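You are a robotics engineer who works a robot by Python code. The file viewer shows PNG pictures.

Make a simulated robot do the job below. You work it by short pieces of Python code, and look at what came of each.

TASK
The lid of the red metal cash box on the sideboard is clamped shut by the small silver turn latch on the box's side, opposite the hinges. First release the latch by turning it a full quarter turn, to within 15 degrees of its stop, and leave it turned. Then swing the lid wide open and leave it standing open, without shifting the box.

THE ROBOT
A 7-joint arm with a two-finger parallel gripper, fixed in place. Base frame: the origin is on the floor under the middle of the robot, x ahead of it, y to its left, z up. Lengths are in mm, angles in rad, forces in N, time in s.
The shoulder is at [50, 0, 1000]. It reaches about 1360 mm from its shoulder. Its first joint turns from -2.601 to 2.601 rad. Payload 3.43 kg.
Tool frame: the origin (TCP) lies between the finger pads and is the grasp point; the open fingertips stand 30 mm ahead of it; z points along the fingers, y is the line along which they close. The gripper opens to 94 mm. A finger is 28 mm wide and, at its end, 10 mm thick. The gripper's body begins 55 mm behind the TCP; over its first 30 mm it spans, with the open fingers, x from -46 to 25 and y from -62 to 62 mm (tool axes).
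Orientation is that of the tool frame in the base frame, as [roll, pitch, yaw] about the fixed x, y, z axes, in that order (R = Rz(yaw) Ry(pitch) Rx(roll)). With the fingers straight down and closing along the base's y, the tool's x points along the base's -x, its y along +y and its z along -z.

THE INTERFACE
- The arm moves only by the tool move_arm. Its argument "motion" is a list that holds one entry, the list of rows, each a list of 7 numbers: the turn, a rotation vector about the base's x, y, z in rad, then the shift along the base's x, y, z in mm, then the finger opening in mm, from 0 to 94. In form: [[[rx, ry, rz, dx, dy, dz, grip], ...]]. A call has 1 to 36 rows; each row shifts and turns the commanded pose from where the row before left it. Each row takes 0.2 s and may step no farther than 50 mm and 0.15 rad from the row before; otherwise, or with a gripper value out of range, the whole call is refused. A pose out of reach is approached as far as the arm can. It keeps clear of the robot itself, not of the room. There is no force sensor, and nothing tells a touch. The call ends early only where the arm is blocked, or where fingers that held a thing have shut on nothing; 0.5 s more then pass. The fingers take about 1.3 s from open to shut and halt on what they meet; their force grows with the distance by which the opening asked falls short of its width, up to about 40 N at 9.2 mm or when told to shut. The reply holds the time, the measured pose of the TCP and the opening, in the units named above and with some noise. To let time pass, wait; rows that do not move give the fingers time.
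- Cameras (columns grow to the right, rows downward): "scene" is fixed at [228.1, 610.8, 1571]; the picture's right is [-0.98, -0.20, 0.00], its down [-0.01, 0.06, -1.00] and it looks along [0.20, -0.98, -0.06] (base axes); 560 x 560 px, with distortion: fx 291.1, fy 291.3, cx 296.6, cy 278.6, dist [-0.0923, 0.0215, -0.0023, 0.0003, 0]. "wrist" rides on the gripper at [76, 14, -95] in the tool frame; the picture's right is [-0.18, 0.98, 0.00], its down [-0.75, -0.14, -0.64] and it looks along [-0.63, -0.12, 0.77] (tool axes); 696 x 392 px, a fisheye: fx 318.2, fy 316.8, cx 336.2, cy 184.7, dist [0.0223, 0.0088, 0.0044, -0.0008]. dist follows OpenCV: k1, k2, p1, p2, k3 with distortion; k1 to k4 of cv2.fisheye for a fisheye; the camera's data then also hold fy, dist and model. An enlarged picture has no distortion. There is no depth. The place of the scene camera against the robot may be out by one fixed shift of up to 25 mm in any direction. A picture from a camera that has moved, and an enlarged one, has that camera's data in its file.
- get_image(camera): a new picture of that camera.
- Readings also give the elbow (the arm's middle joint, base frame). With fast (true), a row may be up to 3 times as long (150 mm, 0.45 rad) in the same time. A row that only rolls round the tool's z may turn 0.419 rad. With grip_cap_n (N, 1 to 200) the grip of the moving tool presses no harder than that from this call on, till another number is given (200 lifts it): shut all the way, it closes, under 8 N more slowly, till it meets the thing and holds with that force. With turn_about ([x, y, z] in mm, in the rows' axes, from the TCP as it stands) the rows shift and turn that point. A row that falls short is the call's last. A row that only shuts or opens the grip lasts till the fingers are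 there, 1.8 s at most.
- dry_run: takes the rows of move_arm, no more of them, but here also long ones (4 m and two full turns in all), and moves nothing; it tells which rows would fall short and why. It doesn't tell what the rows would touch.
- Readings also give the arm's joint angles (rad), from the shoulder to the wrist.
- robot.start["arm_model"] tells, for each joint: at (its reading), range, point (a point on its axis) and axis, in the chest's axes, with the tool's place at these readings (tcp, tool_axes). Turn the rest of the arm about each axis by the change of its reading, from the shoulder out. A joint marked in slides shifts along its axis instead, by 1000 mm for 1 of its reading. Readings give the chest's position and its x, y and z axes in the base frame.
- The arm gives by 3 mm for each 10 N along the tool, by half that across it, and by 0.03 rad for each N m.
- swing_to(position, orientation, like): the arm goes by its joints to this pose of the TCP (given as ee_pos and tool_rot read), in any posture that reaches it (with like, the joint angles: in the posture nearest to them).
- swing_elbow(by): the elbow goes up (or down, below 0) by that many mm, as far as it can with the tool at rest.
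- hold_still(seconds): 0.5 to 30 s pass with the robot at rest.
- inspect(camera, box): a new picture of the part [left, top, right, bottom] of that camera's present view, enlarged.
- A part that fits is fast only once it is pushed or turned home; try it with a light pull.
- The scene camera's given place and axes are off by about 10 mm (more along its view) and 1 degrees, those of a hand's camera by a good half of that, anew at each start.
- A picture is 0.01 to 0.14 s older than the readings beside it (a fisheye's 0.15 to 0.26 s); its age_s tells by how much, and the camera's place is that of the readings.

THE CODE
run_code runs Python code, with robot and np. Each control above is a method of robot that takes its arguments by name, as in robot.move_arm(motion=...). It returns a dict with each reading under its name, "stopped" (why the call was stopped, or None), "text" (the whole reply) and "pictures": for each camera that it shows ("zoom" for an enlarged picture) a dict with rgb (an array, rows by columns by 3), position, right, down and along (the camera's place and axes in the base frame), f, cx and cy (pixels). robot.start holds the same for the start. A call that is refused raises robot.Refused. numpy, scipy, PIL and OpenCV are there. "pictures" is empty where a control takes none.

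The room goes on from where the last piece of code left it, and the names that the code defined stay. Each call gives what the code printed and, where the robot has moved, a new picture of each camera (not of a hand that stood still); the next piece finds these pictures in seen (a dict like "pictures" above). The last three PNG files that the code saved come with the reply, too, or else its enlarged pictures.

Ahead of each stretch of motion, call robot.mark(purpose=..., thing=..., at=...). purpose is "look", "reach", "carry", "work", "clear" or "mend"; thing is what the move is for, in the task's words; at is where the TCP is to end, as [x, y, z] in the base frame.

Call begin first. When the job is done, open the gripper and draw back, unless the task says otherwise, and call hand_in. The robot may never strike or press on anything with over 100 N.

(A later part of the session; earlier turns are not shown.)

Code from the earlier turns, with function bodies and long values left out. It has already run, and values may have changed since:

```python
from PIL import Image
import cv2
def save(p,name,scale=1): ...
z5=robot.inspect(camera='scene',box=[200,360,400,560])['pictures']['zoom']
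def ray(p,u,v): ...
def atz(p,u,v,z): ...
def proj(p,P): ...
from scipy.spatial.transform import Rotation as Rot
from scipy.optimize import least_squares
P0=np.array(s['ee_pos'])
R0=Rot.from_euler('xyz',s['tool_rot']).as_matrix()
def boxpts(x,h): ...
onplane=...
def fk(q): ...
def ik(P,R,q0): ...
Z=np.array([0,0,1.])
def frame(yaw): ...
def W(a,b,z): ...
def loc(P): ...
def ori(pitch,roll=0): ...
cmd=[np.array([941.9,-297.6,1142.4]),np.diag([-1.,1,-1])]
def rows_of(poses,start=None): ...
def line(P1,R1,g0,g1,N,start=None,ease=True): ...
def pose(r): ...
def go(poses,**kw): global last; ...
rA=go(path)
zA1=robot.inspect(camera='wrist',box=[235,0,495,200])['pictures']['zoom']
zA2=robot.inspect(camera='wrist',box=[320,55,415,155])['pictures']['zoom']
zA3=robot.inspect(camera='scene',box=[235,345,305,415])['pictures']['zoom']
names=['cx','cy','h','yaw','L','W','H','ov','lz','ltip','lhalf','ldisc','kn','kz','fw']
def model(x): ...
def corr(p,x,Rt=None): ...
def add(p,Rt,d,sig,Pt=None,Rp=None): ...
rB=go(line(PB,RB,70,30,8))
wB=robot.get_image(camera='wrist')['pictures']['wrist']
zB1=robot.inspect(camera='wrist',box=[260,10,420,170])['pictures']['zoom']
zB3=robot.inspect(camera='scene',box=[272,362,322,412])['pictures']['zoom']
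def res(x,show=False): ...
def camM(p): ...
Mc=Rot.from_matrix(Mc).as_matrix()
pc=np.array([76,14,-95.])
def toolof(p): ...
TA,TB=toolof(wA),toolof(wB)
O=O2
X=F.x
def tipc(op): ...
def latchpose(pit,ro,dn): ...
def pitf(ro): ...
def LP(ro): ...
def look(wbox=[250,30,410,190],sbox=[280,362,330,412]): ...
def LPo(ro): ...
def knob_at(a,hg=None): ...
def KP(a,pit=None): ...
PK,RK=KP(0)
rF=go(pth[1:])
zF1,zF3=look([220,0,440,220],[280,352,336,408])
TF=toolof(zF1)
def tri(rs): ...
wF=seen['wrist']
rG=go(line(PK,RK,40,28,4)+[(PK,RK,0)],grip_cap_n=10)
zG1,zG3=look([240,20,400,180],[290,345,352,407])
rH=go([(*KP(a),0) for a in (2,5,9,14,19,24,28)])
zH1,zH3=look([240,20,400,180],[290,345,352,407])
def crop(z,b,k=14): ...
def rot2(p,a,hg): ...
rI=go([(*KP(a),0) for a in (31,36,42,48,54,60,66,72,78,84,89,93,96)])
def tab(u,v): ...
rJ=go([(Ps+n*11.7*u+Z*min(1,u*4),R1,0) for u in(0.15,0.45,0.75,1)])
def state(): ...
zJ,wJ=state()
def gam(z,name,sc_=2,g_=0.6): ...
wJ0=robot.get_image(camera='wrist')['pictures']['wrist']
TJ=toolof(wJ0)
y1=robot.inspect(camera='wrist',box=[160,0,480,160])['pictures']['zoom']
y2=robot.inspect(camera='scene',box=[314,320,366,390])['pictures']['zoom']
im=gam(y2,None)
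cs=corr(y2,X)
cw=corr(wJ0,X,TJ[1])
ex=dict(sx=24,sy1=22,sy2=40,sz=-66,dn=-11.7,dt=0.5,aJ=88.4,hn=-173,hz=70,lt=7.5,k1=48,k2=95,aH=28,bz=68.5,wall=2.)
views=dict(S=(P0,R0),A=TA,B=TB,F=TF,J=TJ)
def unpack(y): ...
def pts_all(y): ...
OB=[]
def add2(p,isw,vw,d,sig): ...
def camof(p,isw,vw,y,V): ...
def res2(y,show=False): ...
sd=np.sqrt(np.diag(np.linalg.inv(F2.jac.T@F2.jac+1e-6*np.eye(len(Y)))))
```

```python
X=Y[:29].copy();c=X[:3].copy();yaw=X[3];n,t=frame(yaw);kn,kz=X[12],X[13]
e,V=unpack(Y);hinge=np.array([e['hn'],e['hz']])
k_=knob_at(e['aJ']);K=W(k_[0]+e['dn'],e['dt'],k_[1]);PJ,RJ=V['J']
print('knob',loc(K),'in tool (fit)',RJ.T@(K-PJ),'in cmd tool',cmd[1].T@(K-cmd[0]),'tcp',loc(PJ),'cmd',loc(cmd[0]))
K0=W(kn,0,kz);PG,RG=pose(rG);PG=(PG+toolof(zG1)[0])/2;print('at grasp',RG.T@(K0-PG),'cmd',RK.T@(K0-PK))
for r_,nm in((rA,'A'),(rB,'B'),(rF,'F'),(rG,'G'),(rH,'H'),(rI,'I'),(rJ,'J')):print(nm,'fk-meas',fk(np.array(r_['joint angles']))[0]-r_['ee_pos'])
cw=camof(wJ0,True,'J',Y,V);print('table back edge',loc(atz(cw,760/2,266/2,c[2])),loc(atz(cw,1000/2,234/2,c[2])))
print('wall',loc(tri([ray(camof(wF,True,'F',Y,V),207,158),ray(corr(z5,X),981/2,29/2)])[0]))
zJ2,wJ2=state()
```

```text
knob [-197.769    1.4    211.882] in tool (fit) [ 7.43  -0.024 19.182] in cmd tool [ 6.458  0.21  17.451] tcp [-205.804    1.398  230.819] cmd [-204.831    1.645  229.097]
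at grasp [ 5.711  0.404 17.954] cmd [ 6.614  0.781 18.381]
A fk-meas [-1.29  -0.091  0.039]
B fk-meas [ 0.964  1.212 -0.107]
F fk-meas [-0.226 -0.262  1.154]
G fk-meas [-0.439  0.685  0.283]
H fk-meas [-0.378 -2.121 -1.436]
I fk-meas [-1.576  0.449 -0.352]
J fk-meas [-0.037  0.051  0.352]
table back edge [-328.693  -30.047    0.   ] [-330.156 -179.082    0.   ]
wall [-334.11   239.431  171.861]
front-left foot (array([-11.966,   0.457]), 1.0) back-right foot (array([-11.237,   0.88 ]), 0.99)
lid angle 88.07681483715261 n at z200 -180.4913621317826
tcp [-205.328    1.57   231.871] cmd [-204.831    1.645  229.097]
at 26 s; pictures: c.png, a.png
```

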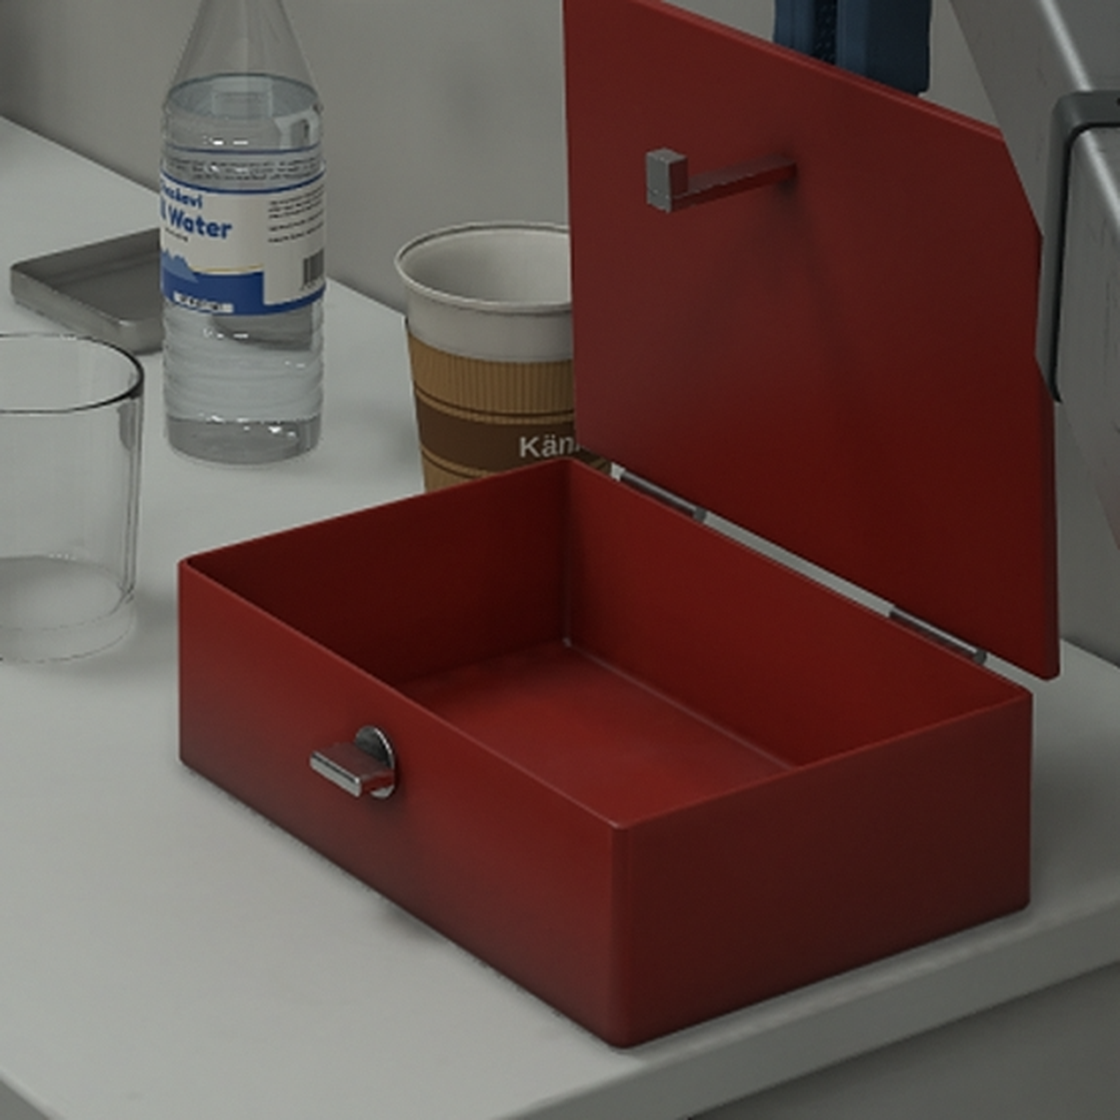

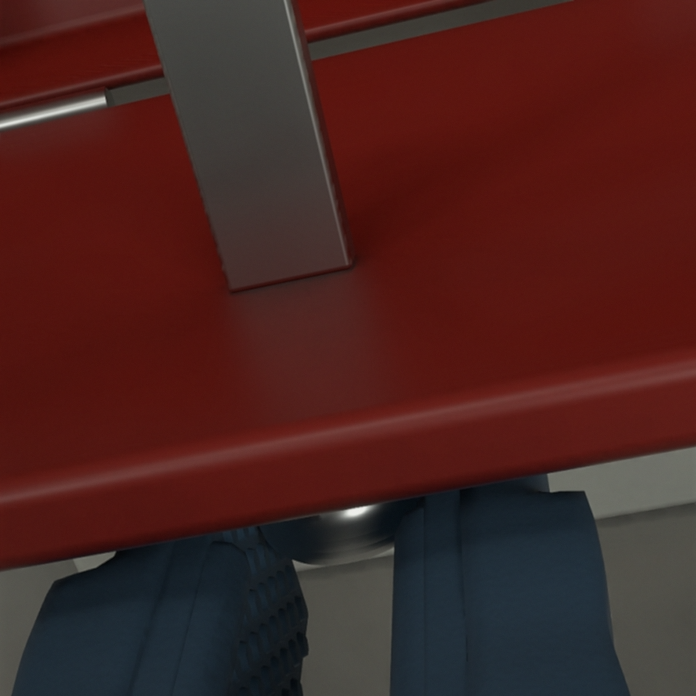

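```python
kt=np.array([7.,0,18.3])
def KP2(a,phi,dn,dt=1.2,dr=0):
    R=ori(a+phi,180);k=knob_at(a);k=k+dr*(k-hinge)/np.linalg.norm(k-hinge);return W(k[0]+dn,dt,k[1])-R@kt,R
print(loc(KP2(88.2,3.8,-10.84,1.5)[0]),loc(cmd[0]))
seq=[(85,-10.8),(80,-10.8),(74,-10.5),(68,-10),(62,-9),(56,-7.3),(51,-5),(47,-2.6),(44,-0.4),(42,1.0)]
pth=[(*KP2(a,3.8,d_,1.4-0.07*(d_+10.8)),0) for a,d_ in seq]
robot.mark(purpose='mend',thing='red metal cash box',at=[float(a) for a in pth[-1][0]])
rK=go(pth,grip_cap_n=14)
def boxshift(z):
    cs=corr(z,X)
    def shift(ref,b):
        k=8;up=lambda im:cv2.resize(im.astype(np.float32),None,fx=k,fy=k,interpolation=cv2.INTER_CUBIC)
        m=26;T=up(ref['rgb'][b[1]:b[3],b[0]:b[2]]);S=up(z['rgb'][b[1]-m:b[3]+m,b[0]-m:b[2]+m])
        r=cv2.matchTemplate(S,T,cv2.TM_CCOEFF_NORMED);_,v,_,l=cv2.minMaxLoc(r);d=np.array(l)/k-m
        u0=np.array([(b[0]+b[2])/2,(b[1]+b[3])/2]);return (loc(atz(cs,*(u0+d),c[2]))-loc(atz(cs,*u0,c[2])))[:2],round(v,2)
    print('front-left foot',shift(zH3,[63,370,90,396]),'back-right foot',shift(zG3,[486,444,510,468]))
zK1,zK3=look([240,20,400,180],[290,345,352,407]);boxshift(zK3);print(loc(toolof(zK1)[0]),loc(cmd[0]))
```

```text
[-205.417    1.5    229.925] [-204.831    1.645  229.097]
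time: 27.9
ee_pos: [420.1, -965.1, 1019.2]
tool_rot: [-3.141, 0.773, 0.784]
gripper_width: 17.7
joint angles: [1.075, 1.735, 0.229, 0.269, -0.737, -1.489, 1.248]
elbow: [468.1, -780.9, 1147.2]
joints allow a turn about the tool's z of: [1.745, -4.189]
chest position: [0.6, -0.7, 999.2]
chest axes: [[1.0, 0.0001, 0.0], [-0.0001, 1.0, 0.0002], [0.0, -0.0002, 1.0]]
stopped None err [0.679 0.431 0.689] rot err (tool) [ 0.001 -0.002  0.001]
front-left foot (array([-2.347, -0.488]), 1.0) back-right foot (array([12.779, 28.252]), 0.36)
[-70.535   0.209 198.466] [-71.023   0.574 197.469]
at 28 s; pictures: scene, wrist, a.png, b.png
```

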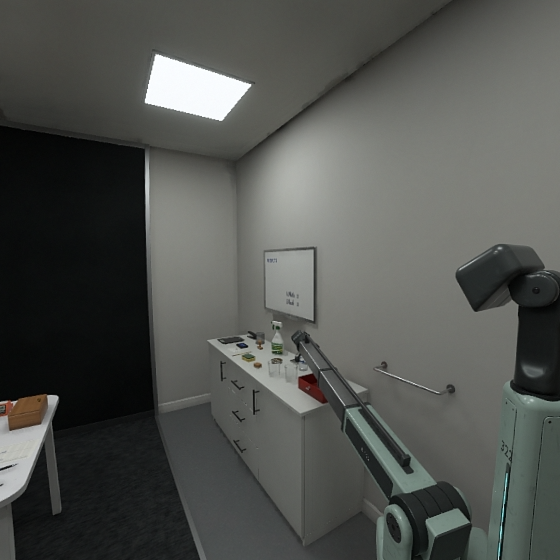

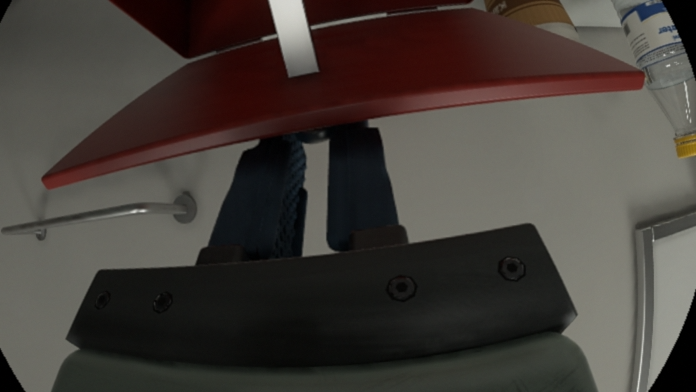

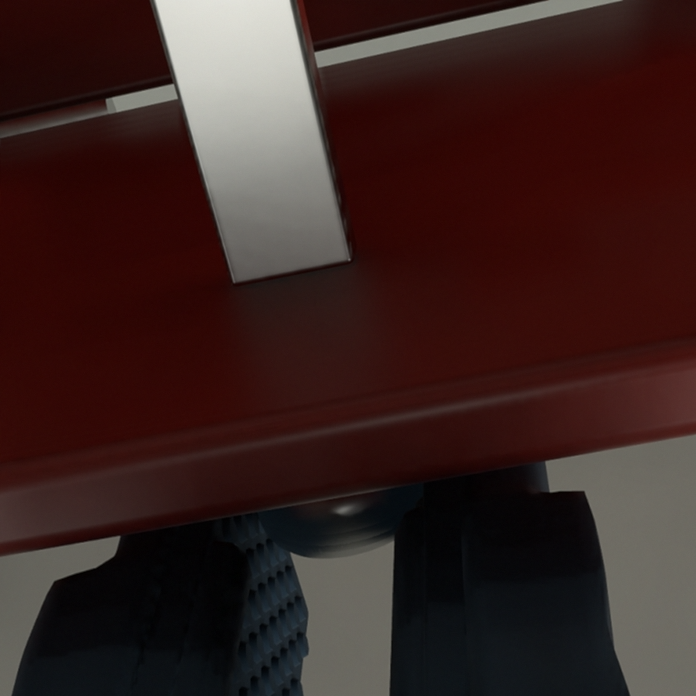

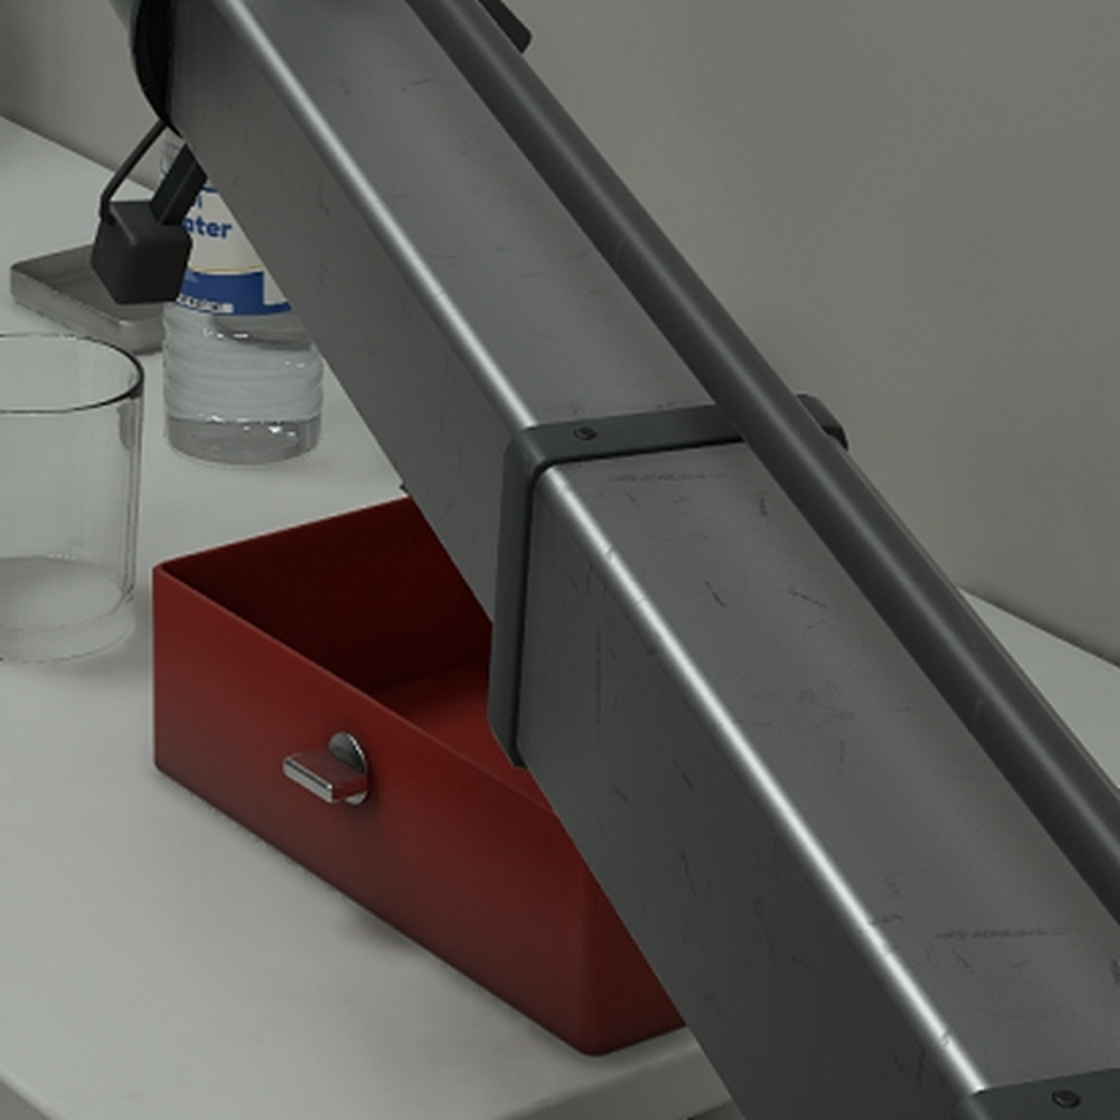

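```python
def track(ref,cur,uv,h_=9,m=14):
    k=6;u,v=int(round(uv[0])),int(round(uv[1]))
    def ch(p):
        im=p['rgb'].astype(np.float32);r=(im[...,0]-im[...,1])/(im[...,0]+im[...,1]+8);return np.pad(np.clip(r/0.3,0,1),30,mode='edge')
    A_,B_=ch(ref),ch(cur);u+=30;v+=30;up=lambda im:cv2.resize(im,None,fx=k,fy=k,interpolation=cv2.INTER_CUBIC)
    r=cv2.matchTemplate(up(B_[v-h_-m:v+h_+m+1,u-h_-m:u+h_+m+1]),up(A_[v-h_:v+h_+1,u-h_:u+h_+1]),cv2.TM_CCOEFF_NORMED);_,q_,_,l=cv2.minMaxLoc(r)
    return np.array(l)/k-m,q_
mJ,_,_=pts_all(Y);cJ=camof(wJ0,True,'J',Y,V)
feat=[(mJ['ufr']+mJ['tfr'])/2,(mJ['ufl']+mJ['tfl'])/2,mJ['ubr']]
o_,d_=ray(cJ,303,75);lidn=np.cross(mJ['ufr']-mJ['ubr'],t);feat.append(onplane(cJ,303,75,mJ['ufr'],lidn))
def seat(cur):
    ob=[]
    for P,h_ in zip(feat,(9,9,9,16)):
        uv=proj(cJ,P);d,q_=track(wJ0,cur,uv,h_);ob.append(uv+d)
    def f(x):
        Rr=Rot.from_rotvec(RJ[:,1]*x[2]).as_matrix();return np.ravel([proj(cJ,K+RJ@[x[0],0,x[1]]+Rr@(P-K))-o for P,o in zip(feat,ob)])
    r=least_squares(f,[0,0,0]);print('knob in tool',RJ.T@(K-PJ)+[r.x[0],0,r.x[1]],'dphi',np.degrees(r.x[2]),'res',np.abs(r.fun).max())
seat(seen['wrist'])
TK=toolof(zK1);PKm=(TK[0]+pose(rK)[0])/2
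for kk in([7.4,0,19.2],[7.4,0,21.2]):
    l=loc(PKm+cmd[1]@kk);print(kk,'radius',np.hypot(l[0]-hinge[0]+2.0,l[2]-hinge[1]),'true',np.hypot(kn-hinge[0],kz-hinge[1]))
```

```text
knob in tool [ 7.345 -0.024 19.808] dphi -0.5852560456144228 res 3.3071393228390207
[7.4, 0, 19.2] radius 144.7755639138049 true 142.69940578376847
[7.4, 0, 21.2] radius 142.7788332108252 true 142.69940578376847
at 28 s; pictures: none, as the robot has not moved
```

```python
seq=[(44,.3),(48,.5),(53,.65),(58,.8),(63,.9),(68,1),(73,1),(78,1),(82,1),(85.5,1),(88,1)]
pth=[(*KP2(a,3.8,1.0-2.2*u,0.6,-1.3*u),0) for a,u in seq]
robot.mark(purpose='work',thing='lid of the red metal cash box',at=[float(a) for a in KP2(100,0,-1.2,0.6,-1.3)[0]])
rL=go(pth)
zL,wL=state()
```

```text
time: 30.5
ee_pos: [331.0, -1053.5, 1053.0]
tool_rot: [3.138, -0.035, 0.785]
gripper_width: 17.7
joint angles: [1.316, 1.798, 0.291, 0.332, 0.031, -1.813, 1.047]
elbow: [304.3, -964.3, 1232.1]
joints allow a turn about the tool's z of: [1.92, -4.014]
chest position: [0.6, -0.5, 999.2]
chest axes: [[1.0, 0.0001, 0.0], [-0.0001, 1.0, -0.0001], [0.0, 0.0001, 1.0]]
stopped None err [-0.625 -0.321  3.246] rot err (tool) [-0.004  0.004 -0.   ]
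front-left foot (array([-2.417, -0.441]), 1.0) back-right foot (array([-1.313,  0.076]), 0.99)
lid angle 87.55996570122973 n at z200 -169.3134242835156
tcp [-194.772    1.553  231.49 ] cmd [-195.081    0.6    228.712]
at 30 s; pictures: scene, wrist, c.png, a.png
```

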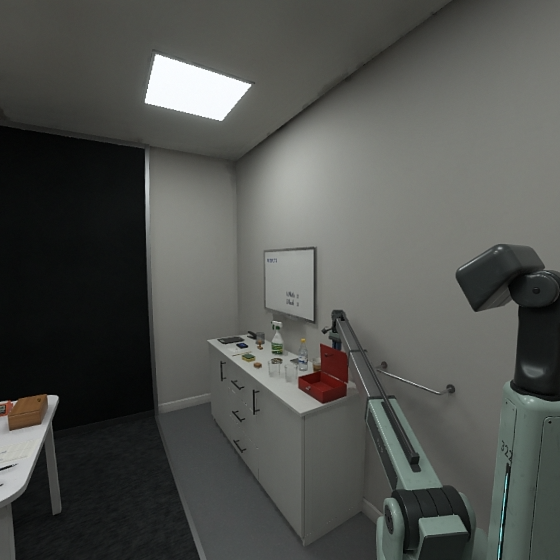

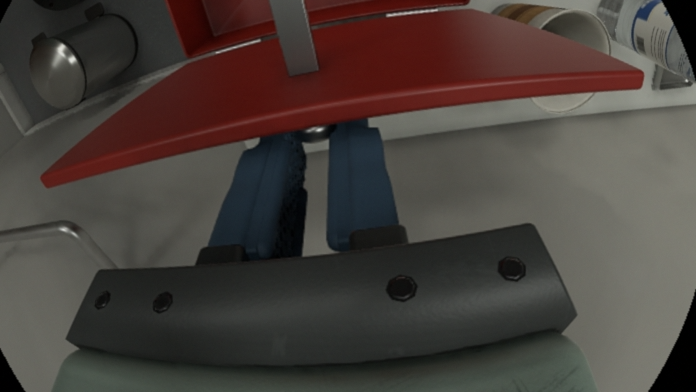

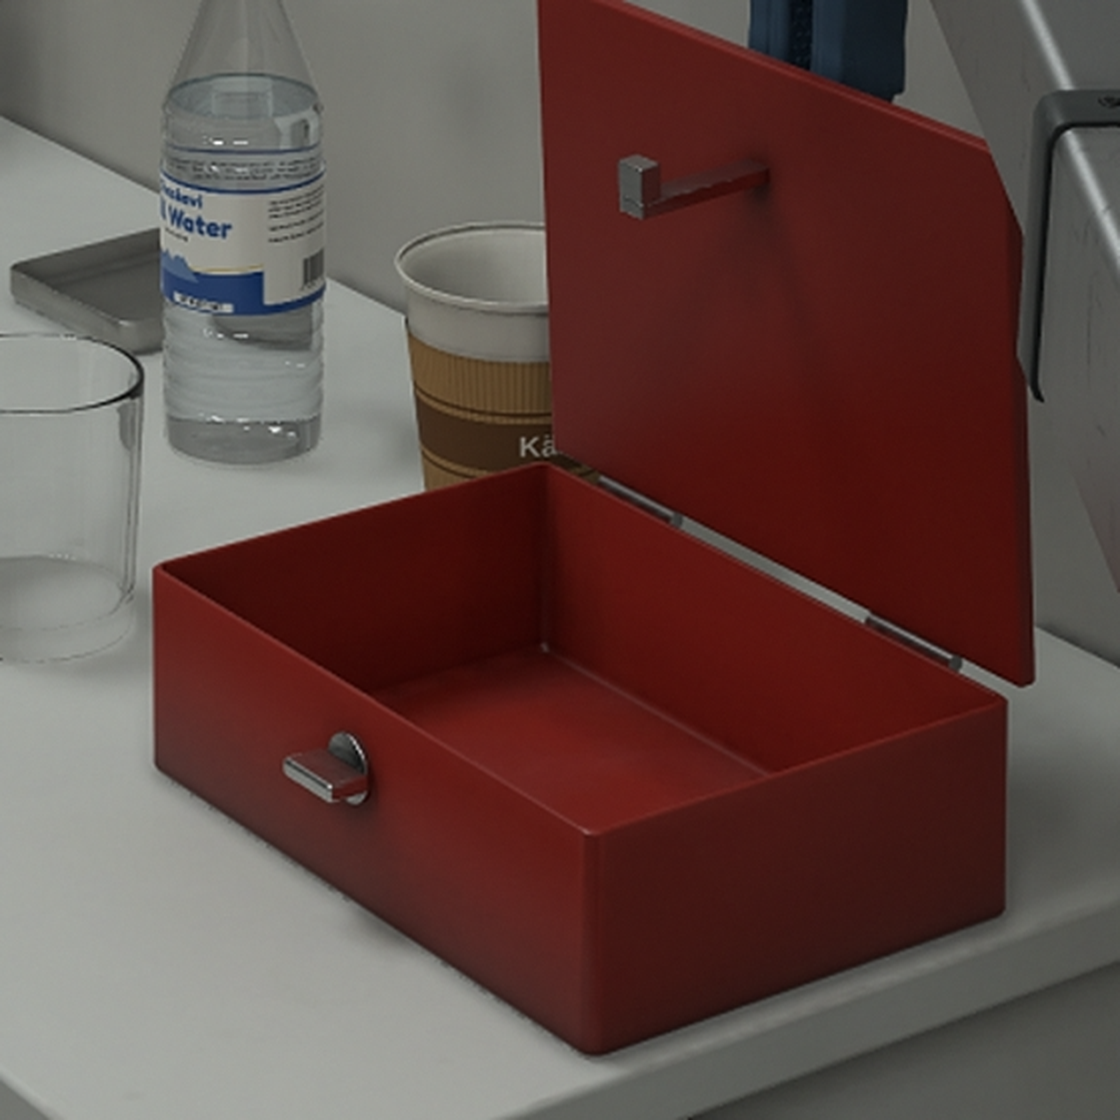

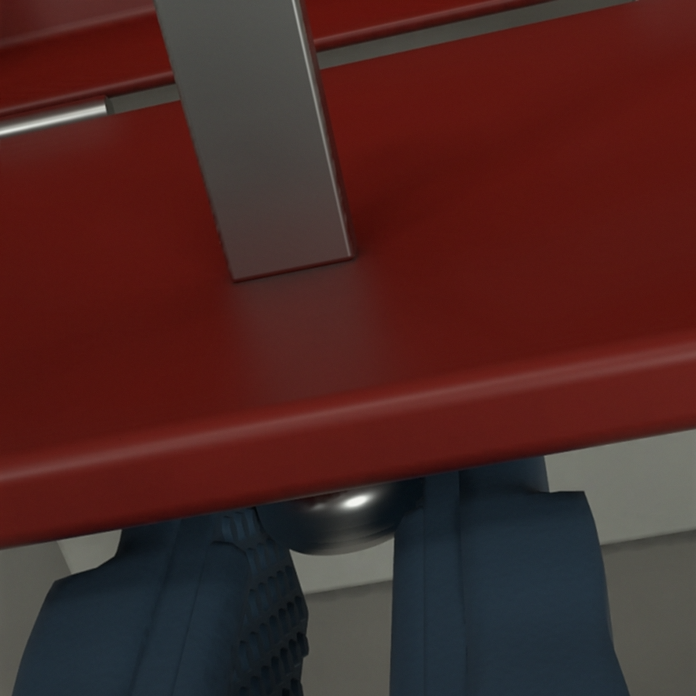

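```python
rM=go([(*KP2(a,3.8,-1.2,0.6,-1.3),0) for a in(89.5,91.5,93.3,94.5)])
zM,wM=state()
```

```text
time: 31.5
ee_pos: [318.5, -1065.4, 1050.1]
tool_rot: [-3.14, -0.143, 0.784]
gripper_width: 17.7
joint angles: [1.346, 1.789, 0.304, 0.339, 0.126, -1.866, 1.042]
elbow: [278.3, -991.7, 1224.2]
joints allow a turn about the tool's z of: [1.92, -4.014]
chest position: [0.5, -0.5, 999.2]
chest axes: [[1.0, 0.0001, 0.0001], [-0.0001, 1.0, -0.0001], [-0.0001, 0.0001, 1.0]]
stopped None err [-0.518  0.37   3.917] rot err (tool) [ 0.001 -0.002  0.001]
front-left foot (array([-2.417, -0.441]), 1.0) back-right foot (array([-1.313,  0.076]), 0.99)
lid angle 93.93882036881546 n at z200 -184.1051973779663
tcp [-213.671    1.666  228.766] cmd [-212.899    0.6    225.141]
at 32 s; pictures: scene, wrist, c.png, a.png
```

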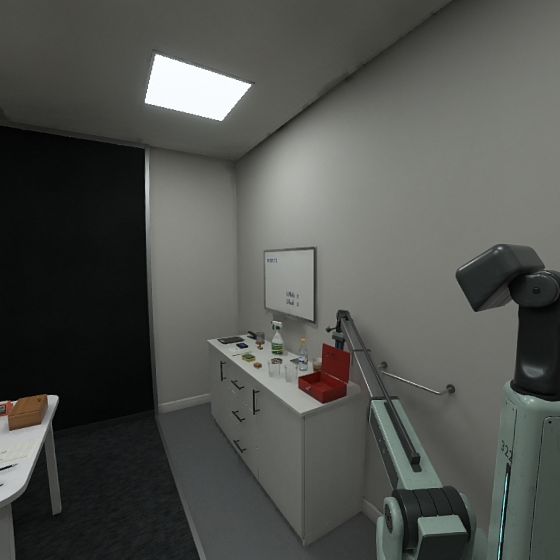

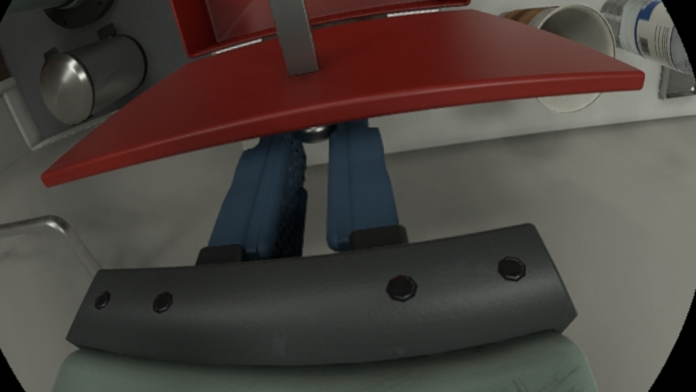

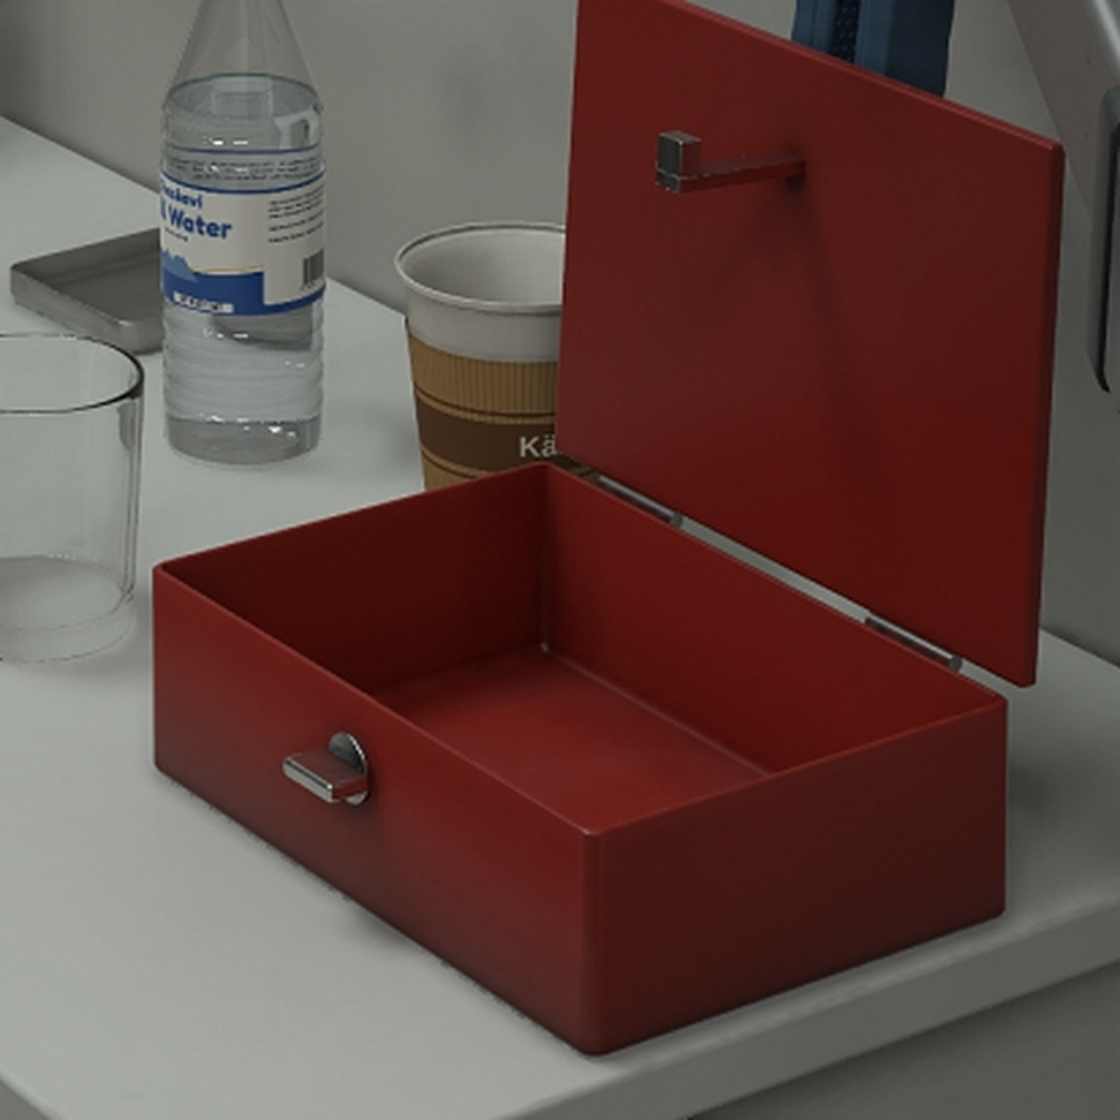

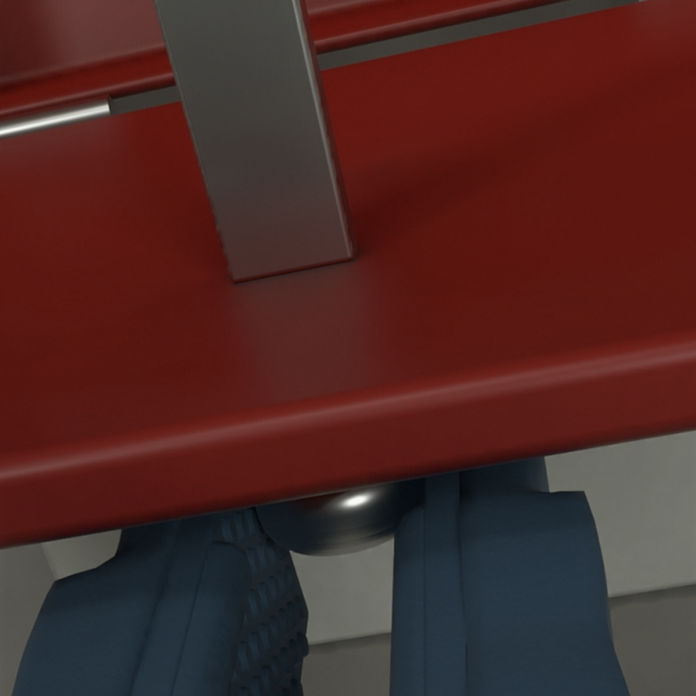

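```python
pth=[(*KP2(a,p_-a,-1.2,0.6,-1.1),0) for a,p_ in((96,98.6),(98,98.9),(99.6,99),(100.5,99))]
print(loc(pth[-1][0]-200*pth[-1][1][:,2]))
rN=go(pth,grip_cap_n=10)
zN,wN=state()
```

```text
[-258.714    0.6    418.777]
time: 32.6
ee_pos: [308.1, -1076.7, 1045.9]
tool_rot: [3.137, -0.154, 0.787]
gripper_width: 17.7
joint angles: [1.36, 1.784, 0.311, 0.339, 0.138, -1.864, 1.03]
elbow: [267.2, -1000.8, 1224.7]
joints allow a turn about the tool's z of: [1.92, -4.014]
chest position: [0.6, -0.6, 999.2]
chest axes: [[1.0, 0.0, 0.0001], [0.0, 1.0, -0.0001], [-0.0001, 0.0001, 1.0]]
stopped None err [-0.638 -0.663  3.619] rot err (tool) [-0.004 -0.003 -0.002]
front-left foot (array([-2.347, -0.488]), 1.0) back-right foot (array([-1.429, -0.048]), 0.99)
lid angle 99.7571233970836 n at z200 -197.8081076626534
tcp [-227.561    0.303  225.525] cmd [-227.428    0.6    221.239]
at 33 s; pictures: scene, wrist, c.png, a.png
```

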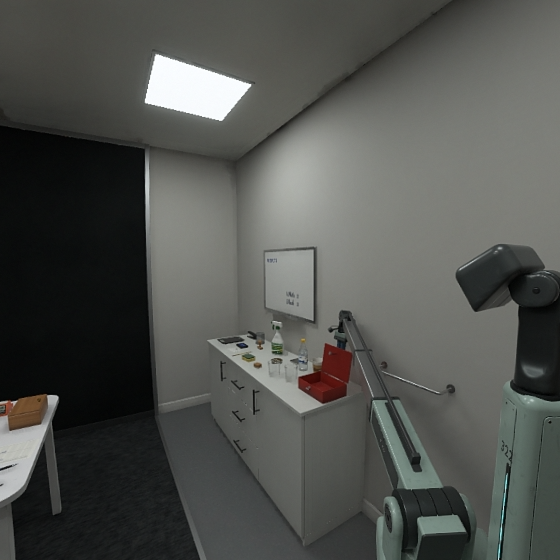

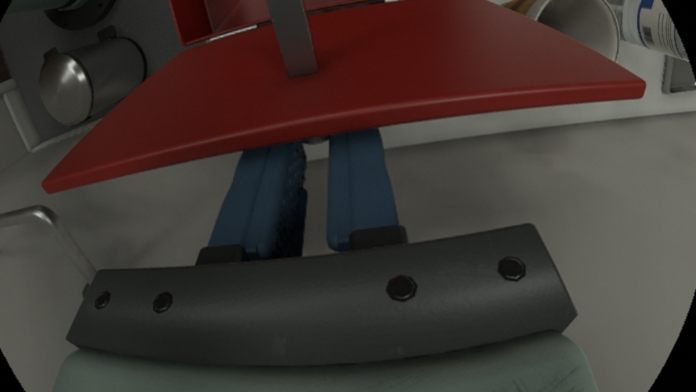

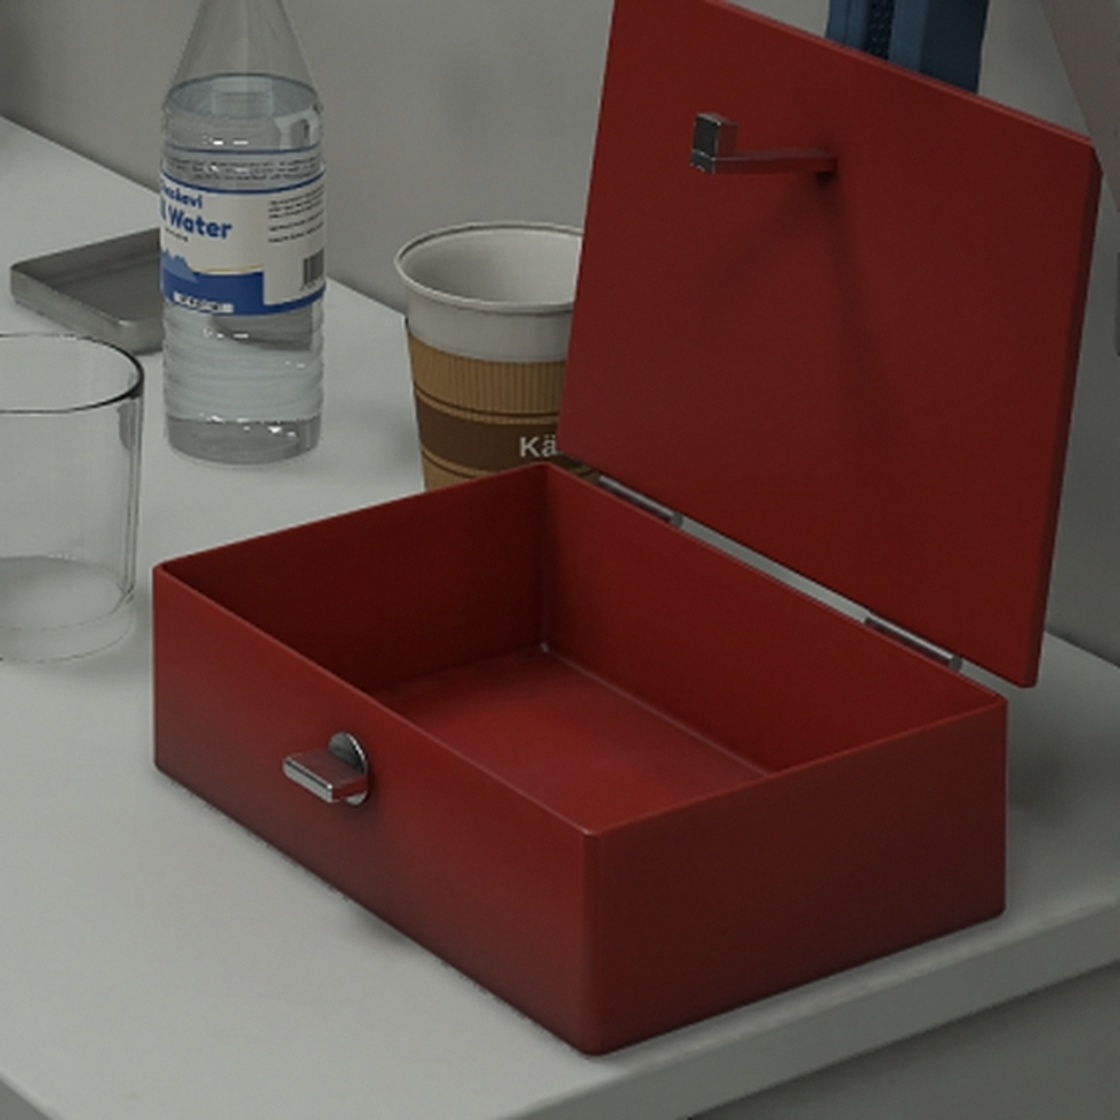

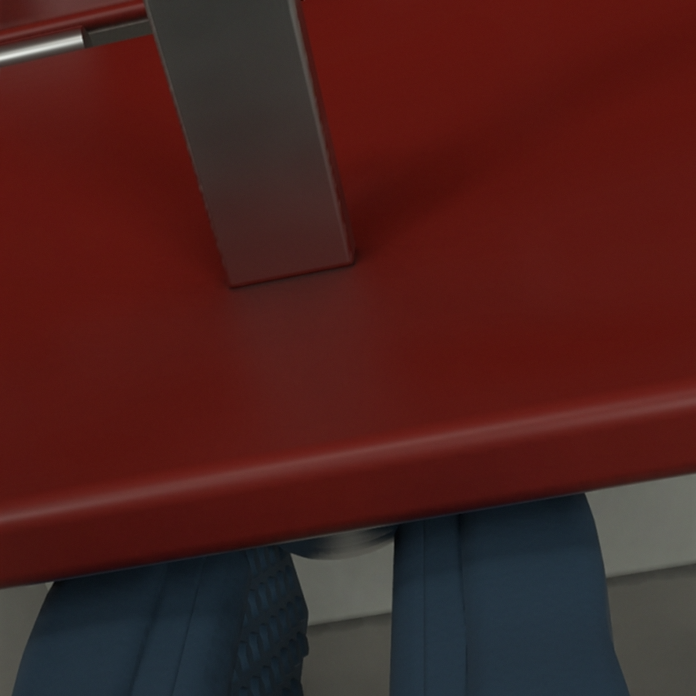

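```python
pth=[(*KP2(a,p_-a,-1.2,0.6,dr),0) for a,p_,dr in((101.6,99,-0.9),(102.7,99,-0.6),(103.4,99,-0.4))]
print(loc(pth[-1][0]-200*pth[-1][1][:,2]))
rO=go(pth)
zO,wO=state()
```

```text
[-265.704    0.6    416.974]
time: 33.7
ee_pos: [303.7, -1079.7, 1043.7]
tool_rot: [3.137, -0.156, 0.789]
gripper_width: 17.7
joint angles: [1.363, 1.782, 0.314, 0.339, 0.14, -1.864, 1.025]
elbow: [261.0, -1005.9, 1221.4]
joints allow a turn about the tool's z of: [1.92, -4.014]
chest position: [0.6, -0.5, 999.2]
chest axes: [[1.0, 0.0, 0.0], [0.0, 1.0, -0.0002], [0.0, 0.0002, 1.0]]
stopped None err [-0.093  1.276  3.222] rot err (tool) [-0.004 -0.001 -0.004]
front-left foot (array([-7.923, -8.546]), 0.97) back-right foot (array([-1.908, -0.332]), 0.99)
lid angle 101.57752790875091 n at z200 -203.94173092908608
tcp [-233.255    0.197  223.791] cmd [-234.417    0.6    219.436]
at 34 s; pictures: scene, wrist, c.png, a.png
```

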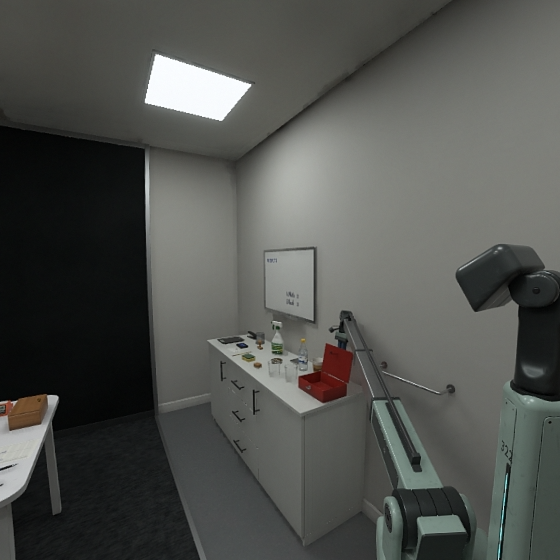

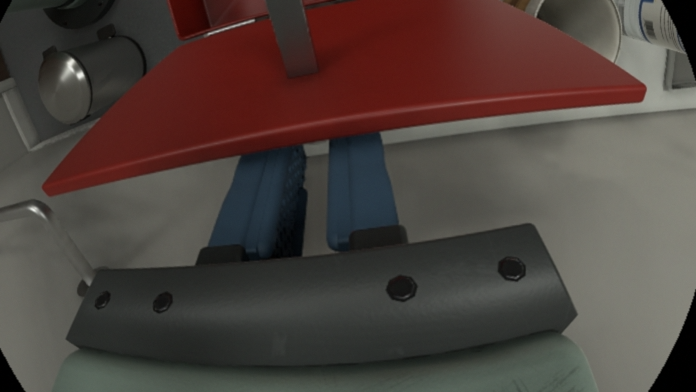

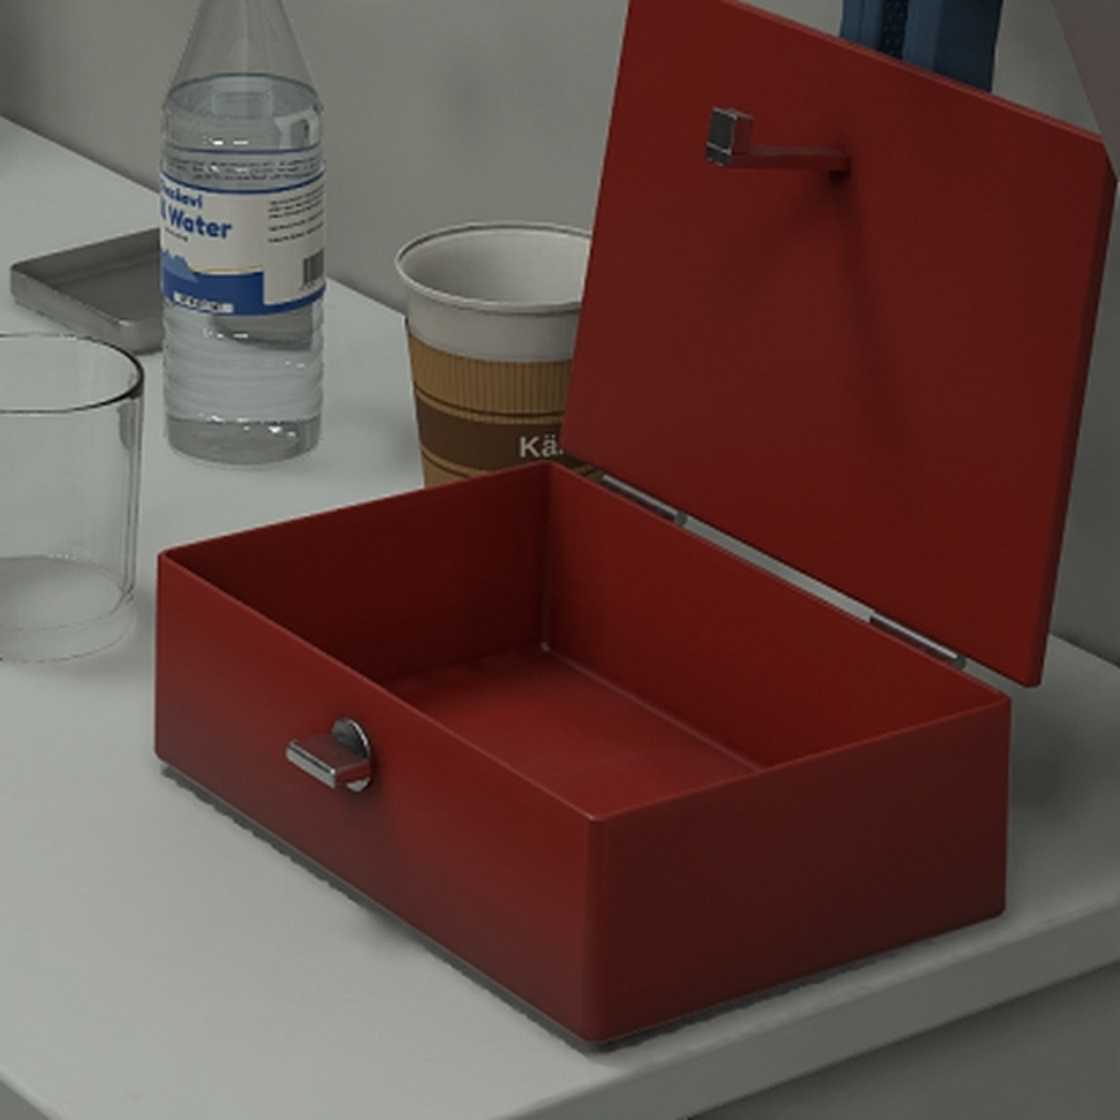

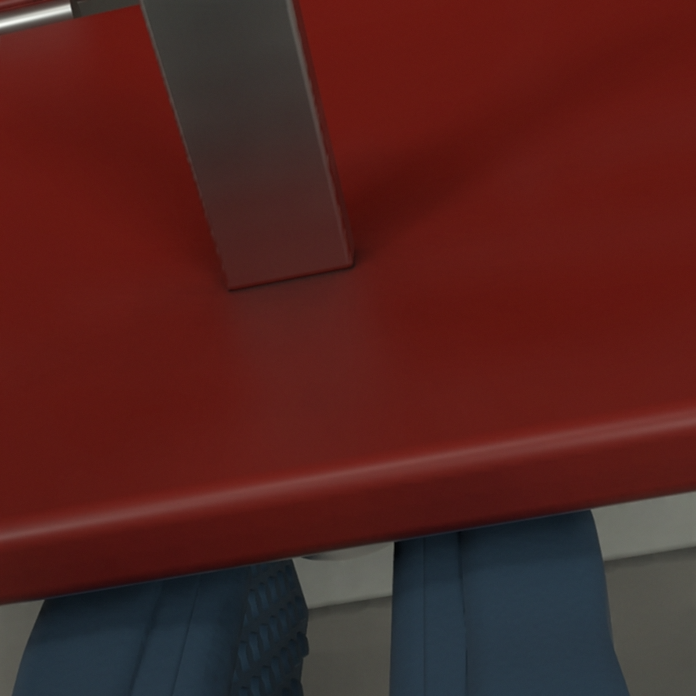

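```python
pth=[(*KP2(a,99-a,-1.2,0.6,dr),0) for a,dr in((102.2,-0.3),(101,0),(100.3,0.4))]
robot.mark(purpose='mend',thing='red metal cash box',at=[float(a) for a in pth[-1][0]])
go(pth)
Pend=W(-150,0,360)
robot.mark(purpose='clear',thing='lid of the red metal cash box',at=[float(a) for a in Pend])
rP=go([(cmd[0].copy(),cmd[1].copy(),42)])
zP,wP=state()
```

```text
time: 34.5
ee_pos: [308.2, -1076.2, 1045.8]
tool_rot: [3.137, -0.152, 0.787]
gripper_width: 17.7
joint angles: [1.36, 1.784, 0.312, 0.337, 0.136, -1.862, 1.03]
elbow: [267.2, -1003.2, 1223.8]
joints allow a turn about the tool's z of: [1.92, -4.014]
chest position: [0.6, -0.6, 999.2]
chest axes: [[1.0, 0.0, 0.0], [0.0, 1.0, 0.0], [0.0, 0.0, 1.0]]
stopped None err [-0.535 -0.16   1.939] rot err (tool) [-0.004 -0.005 -0.002]
time: 35.5
ee_pos: [308.2, -1076.7, 1043.0]
tool_rot: [3.137, -0.152, 0.787]
gripper_width: 41.6
joint angles: [1.36, 1.782, 0.312, 0.337, 0.136, -1.861, 1.03]
elbow: [264.5, -1004.0, 1221.9]
joints allow a turn about the tool's z of: [1.92, -4.014]
chest position: [0.6, -0.6, 999.2]
chest axes: [[1.0, 0.0, 0.0], [0.0, 1.0, 0.0], [0.0, 0.0, 1.0]]
stopped None err [-0.535 -0.66  -0.861] rot err (tool) [-0.004 -0.005 -0.002]
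front-left foot (array([-2.311, -0.282]), 1.0) back-right foot (array([-1.429, -0.048]), 0.99)
lid angle 100.20969898344329 n at z200 -198.9037002916349
tcp [-226.261    0.446  221.59 ] cmd [-227.432    0.6    222.819]
at 36 s; pictures: scene, wrist, c.png, a.png
```

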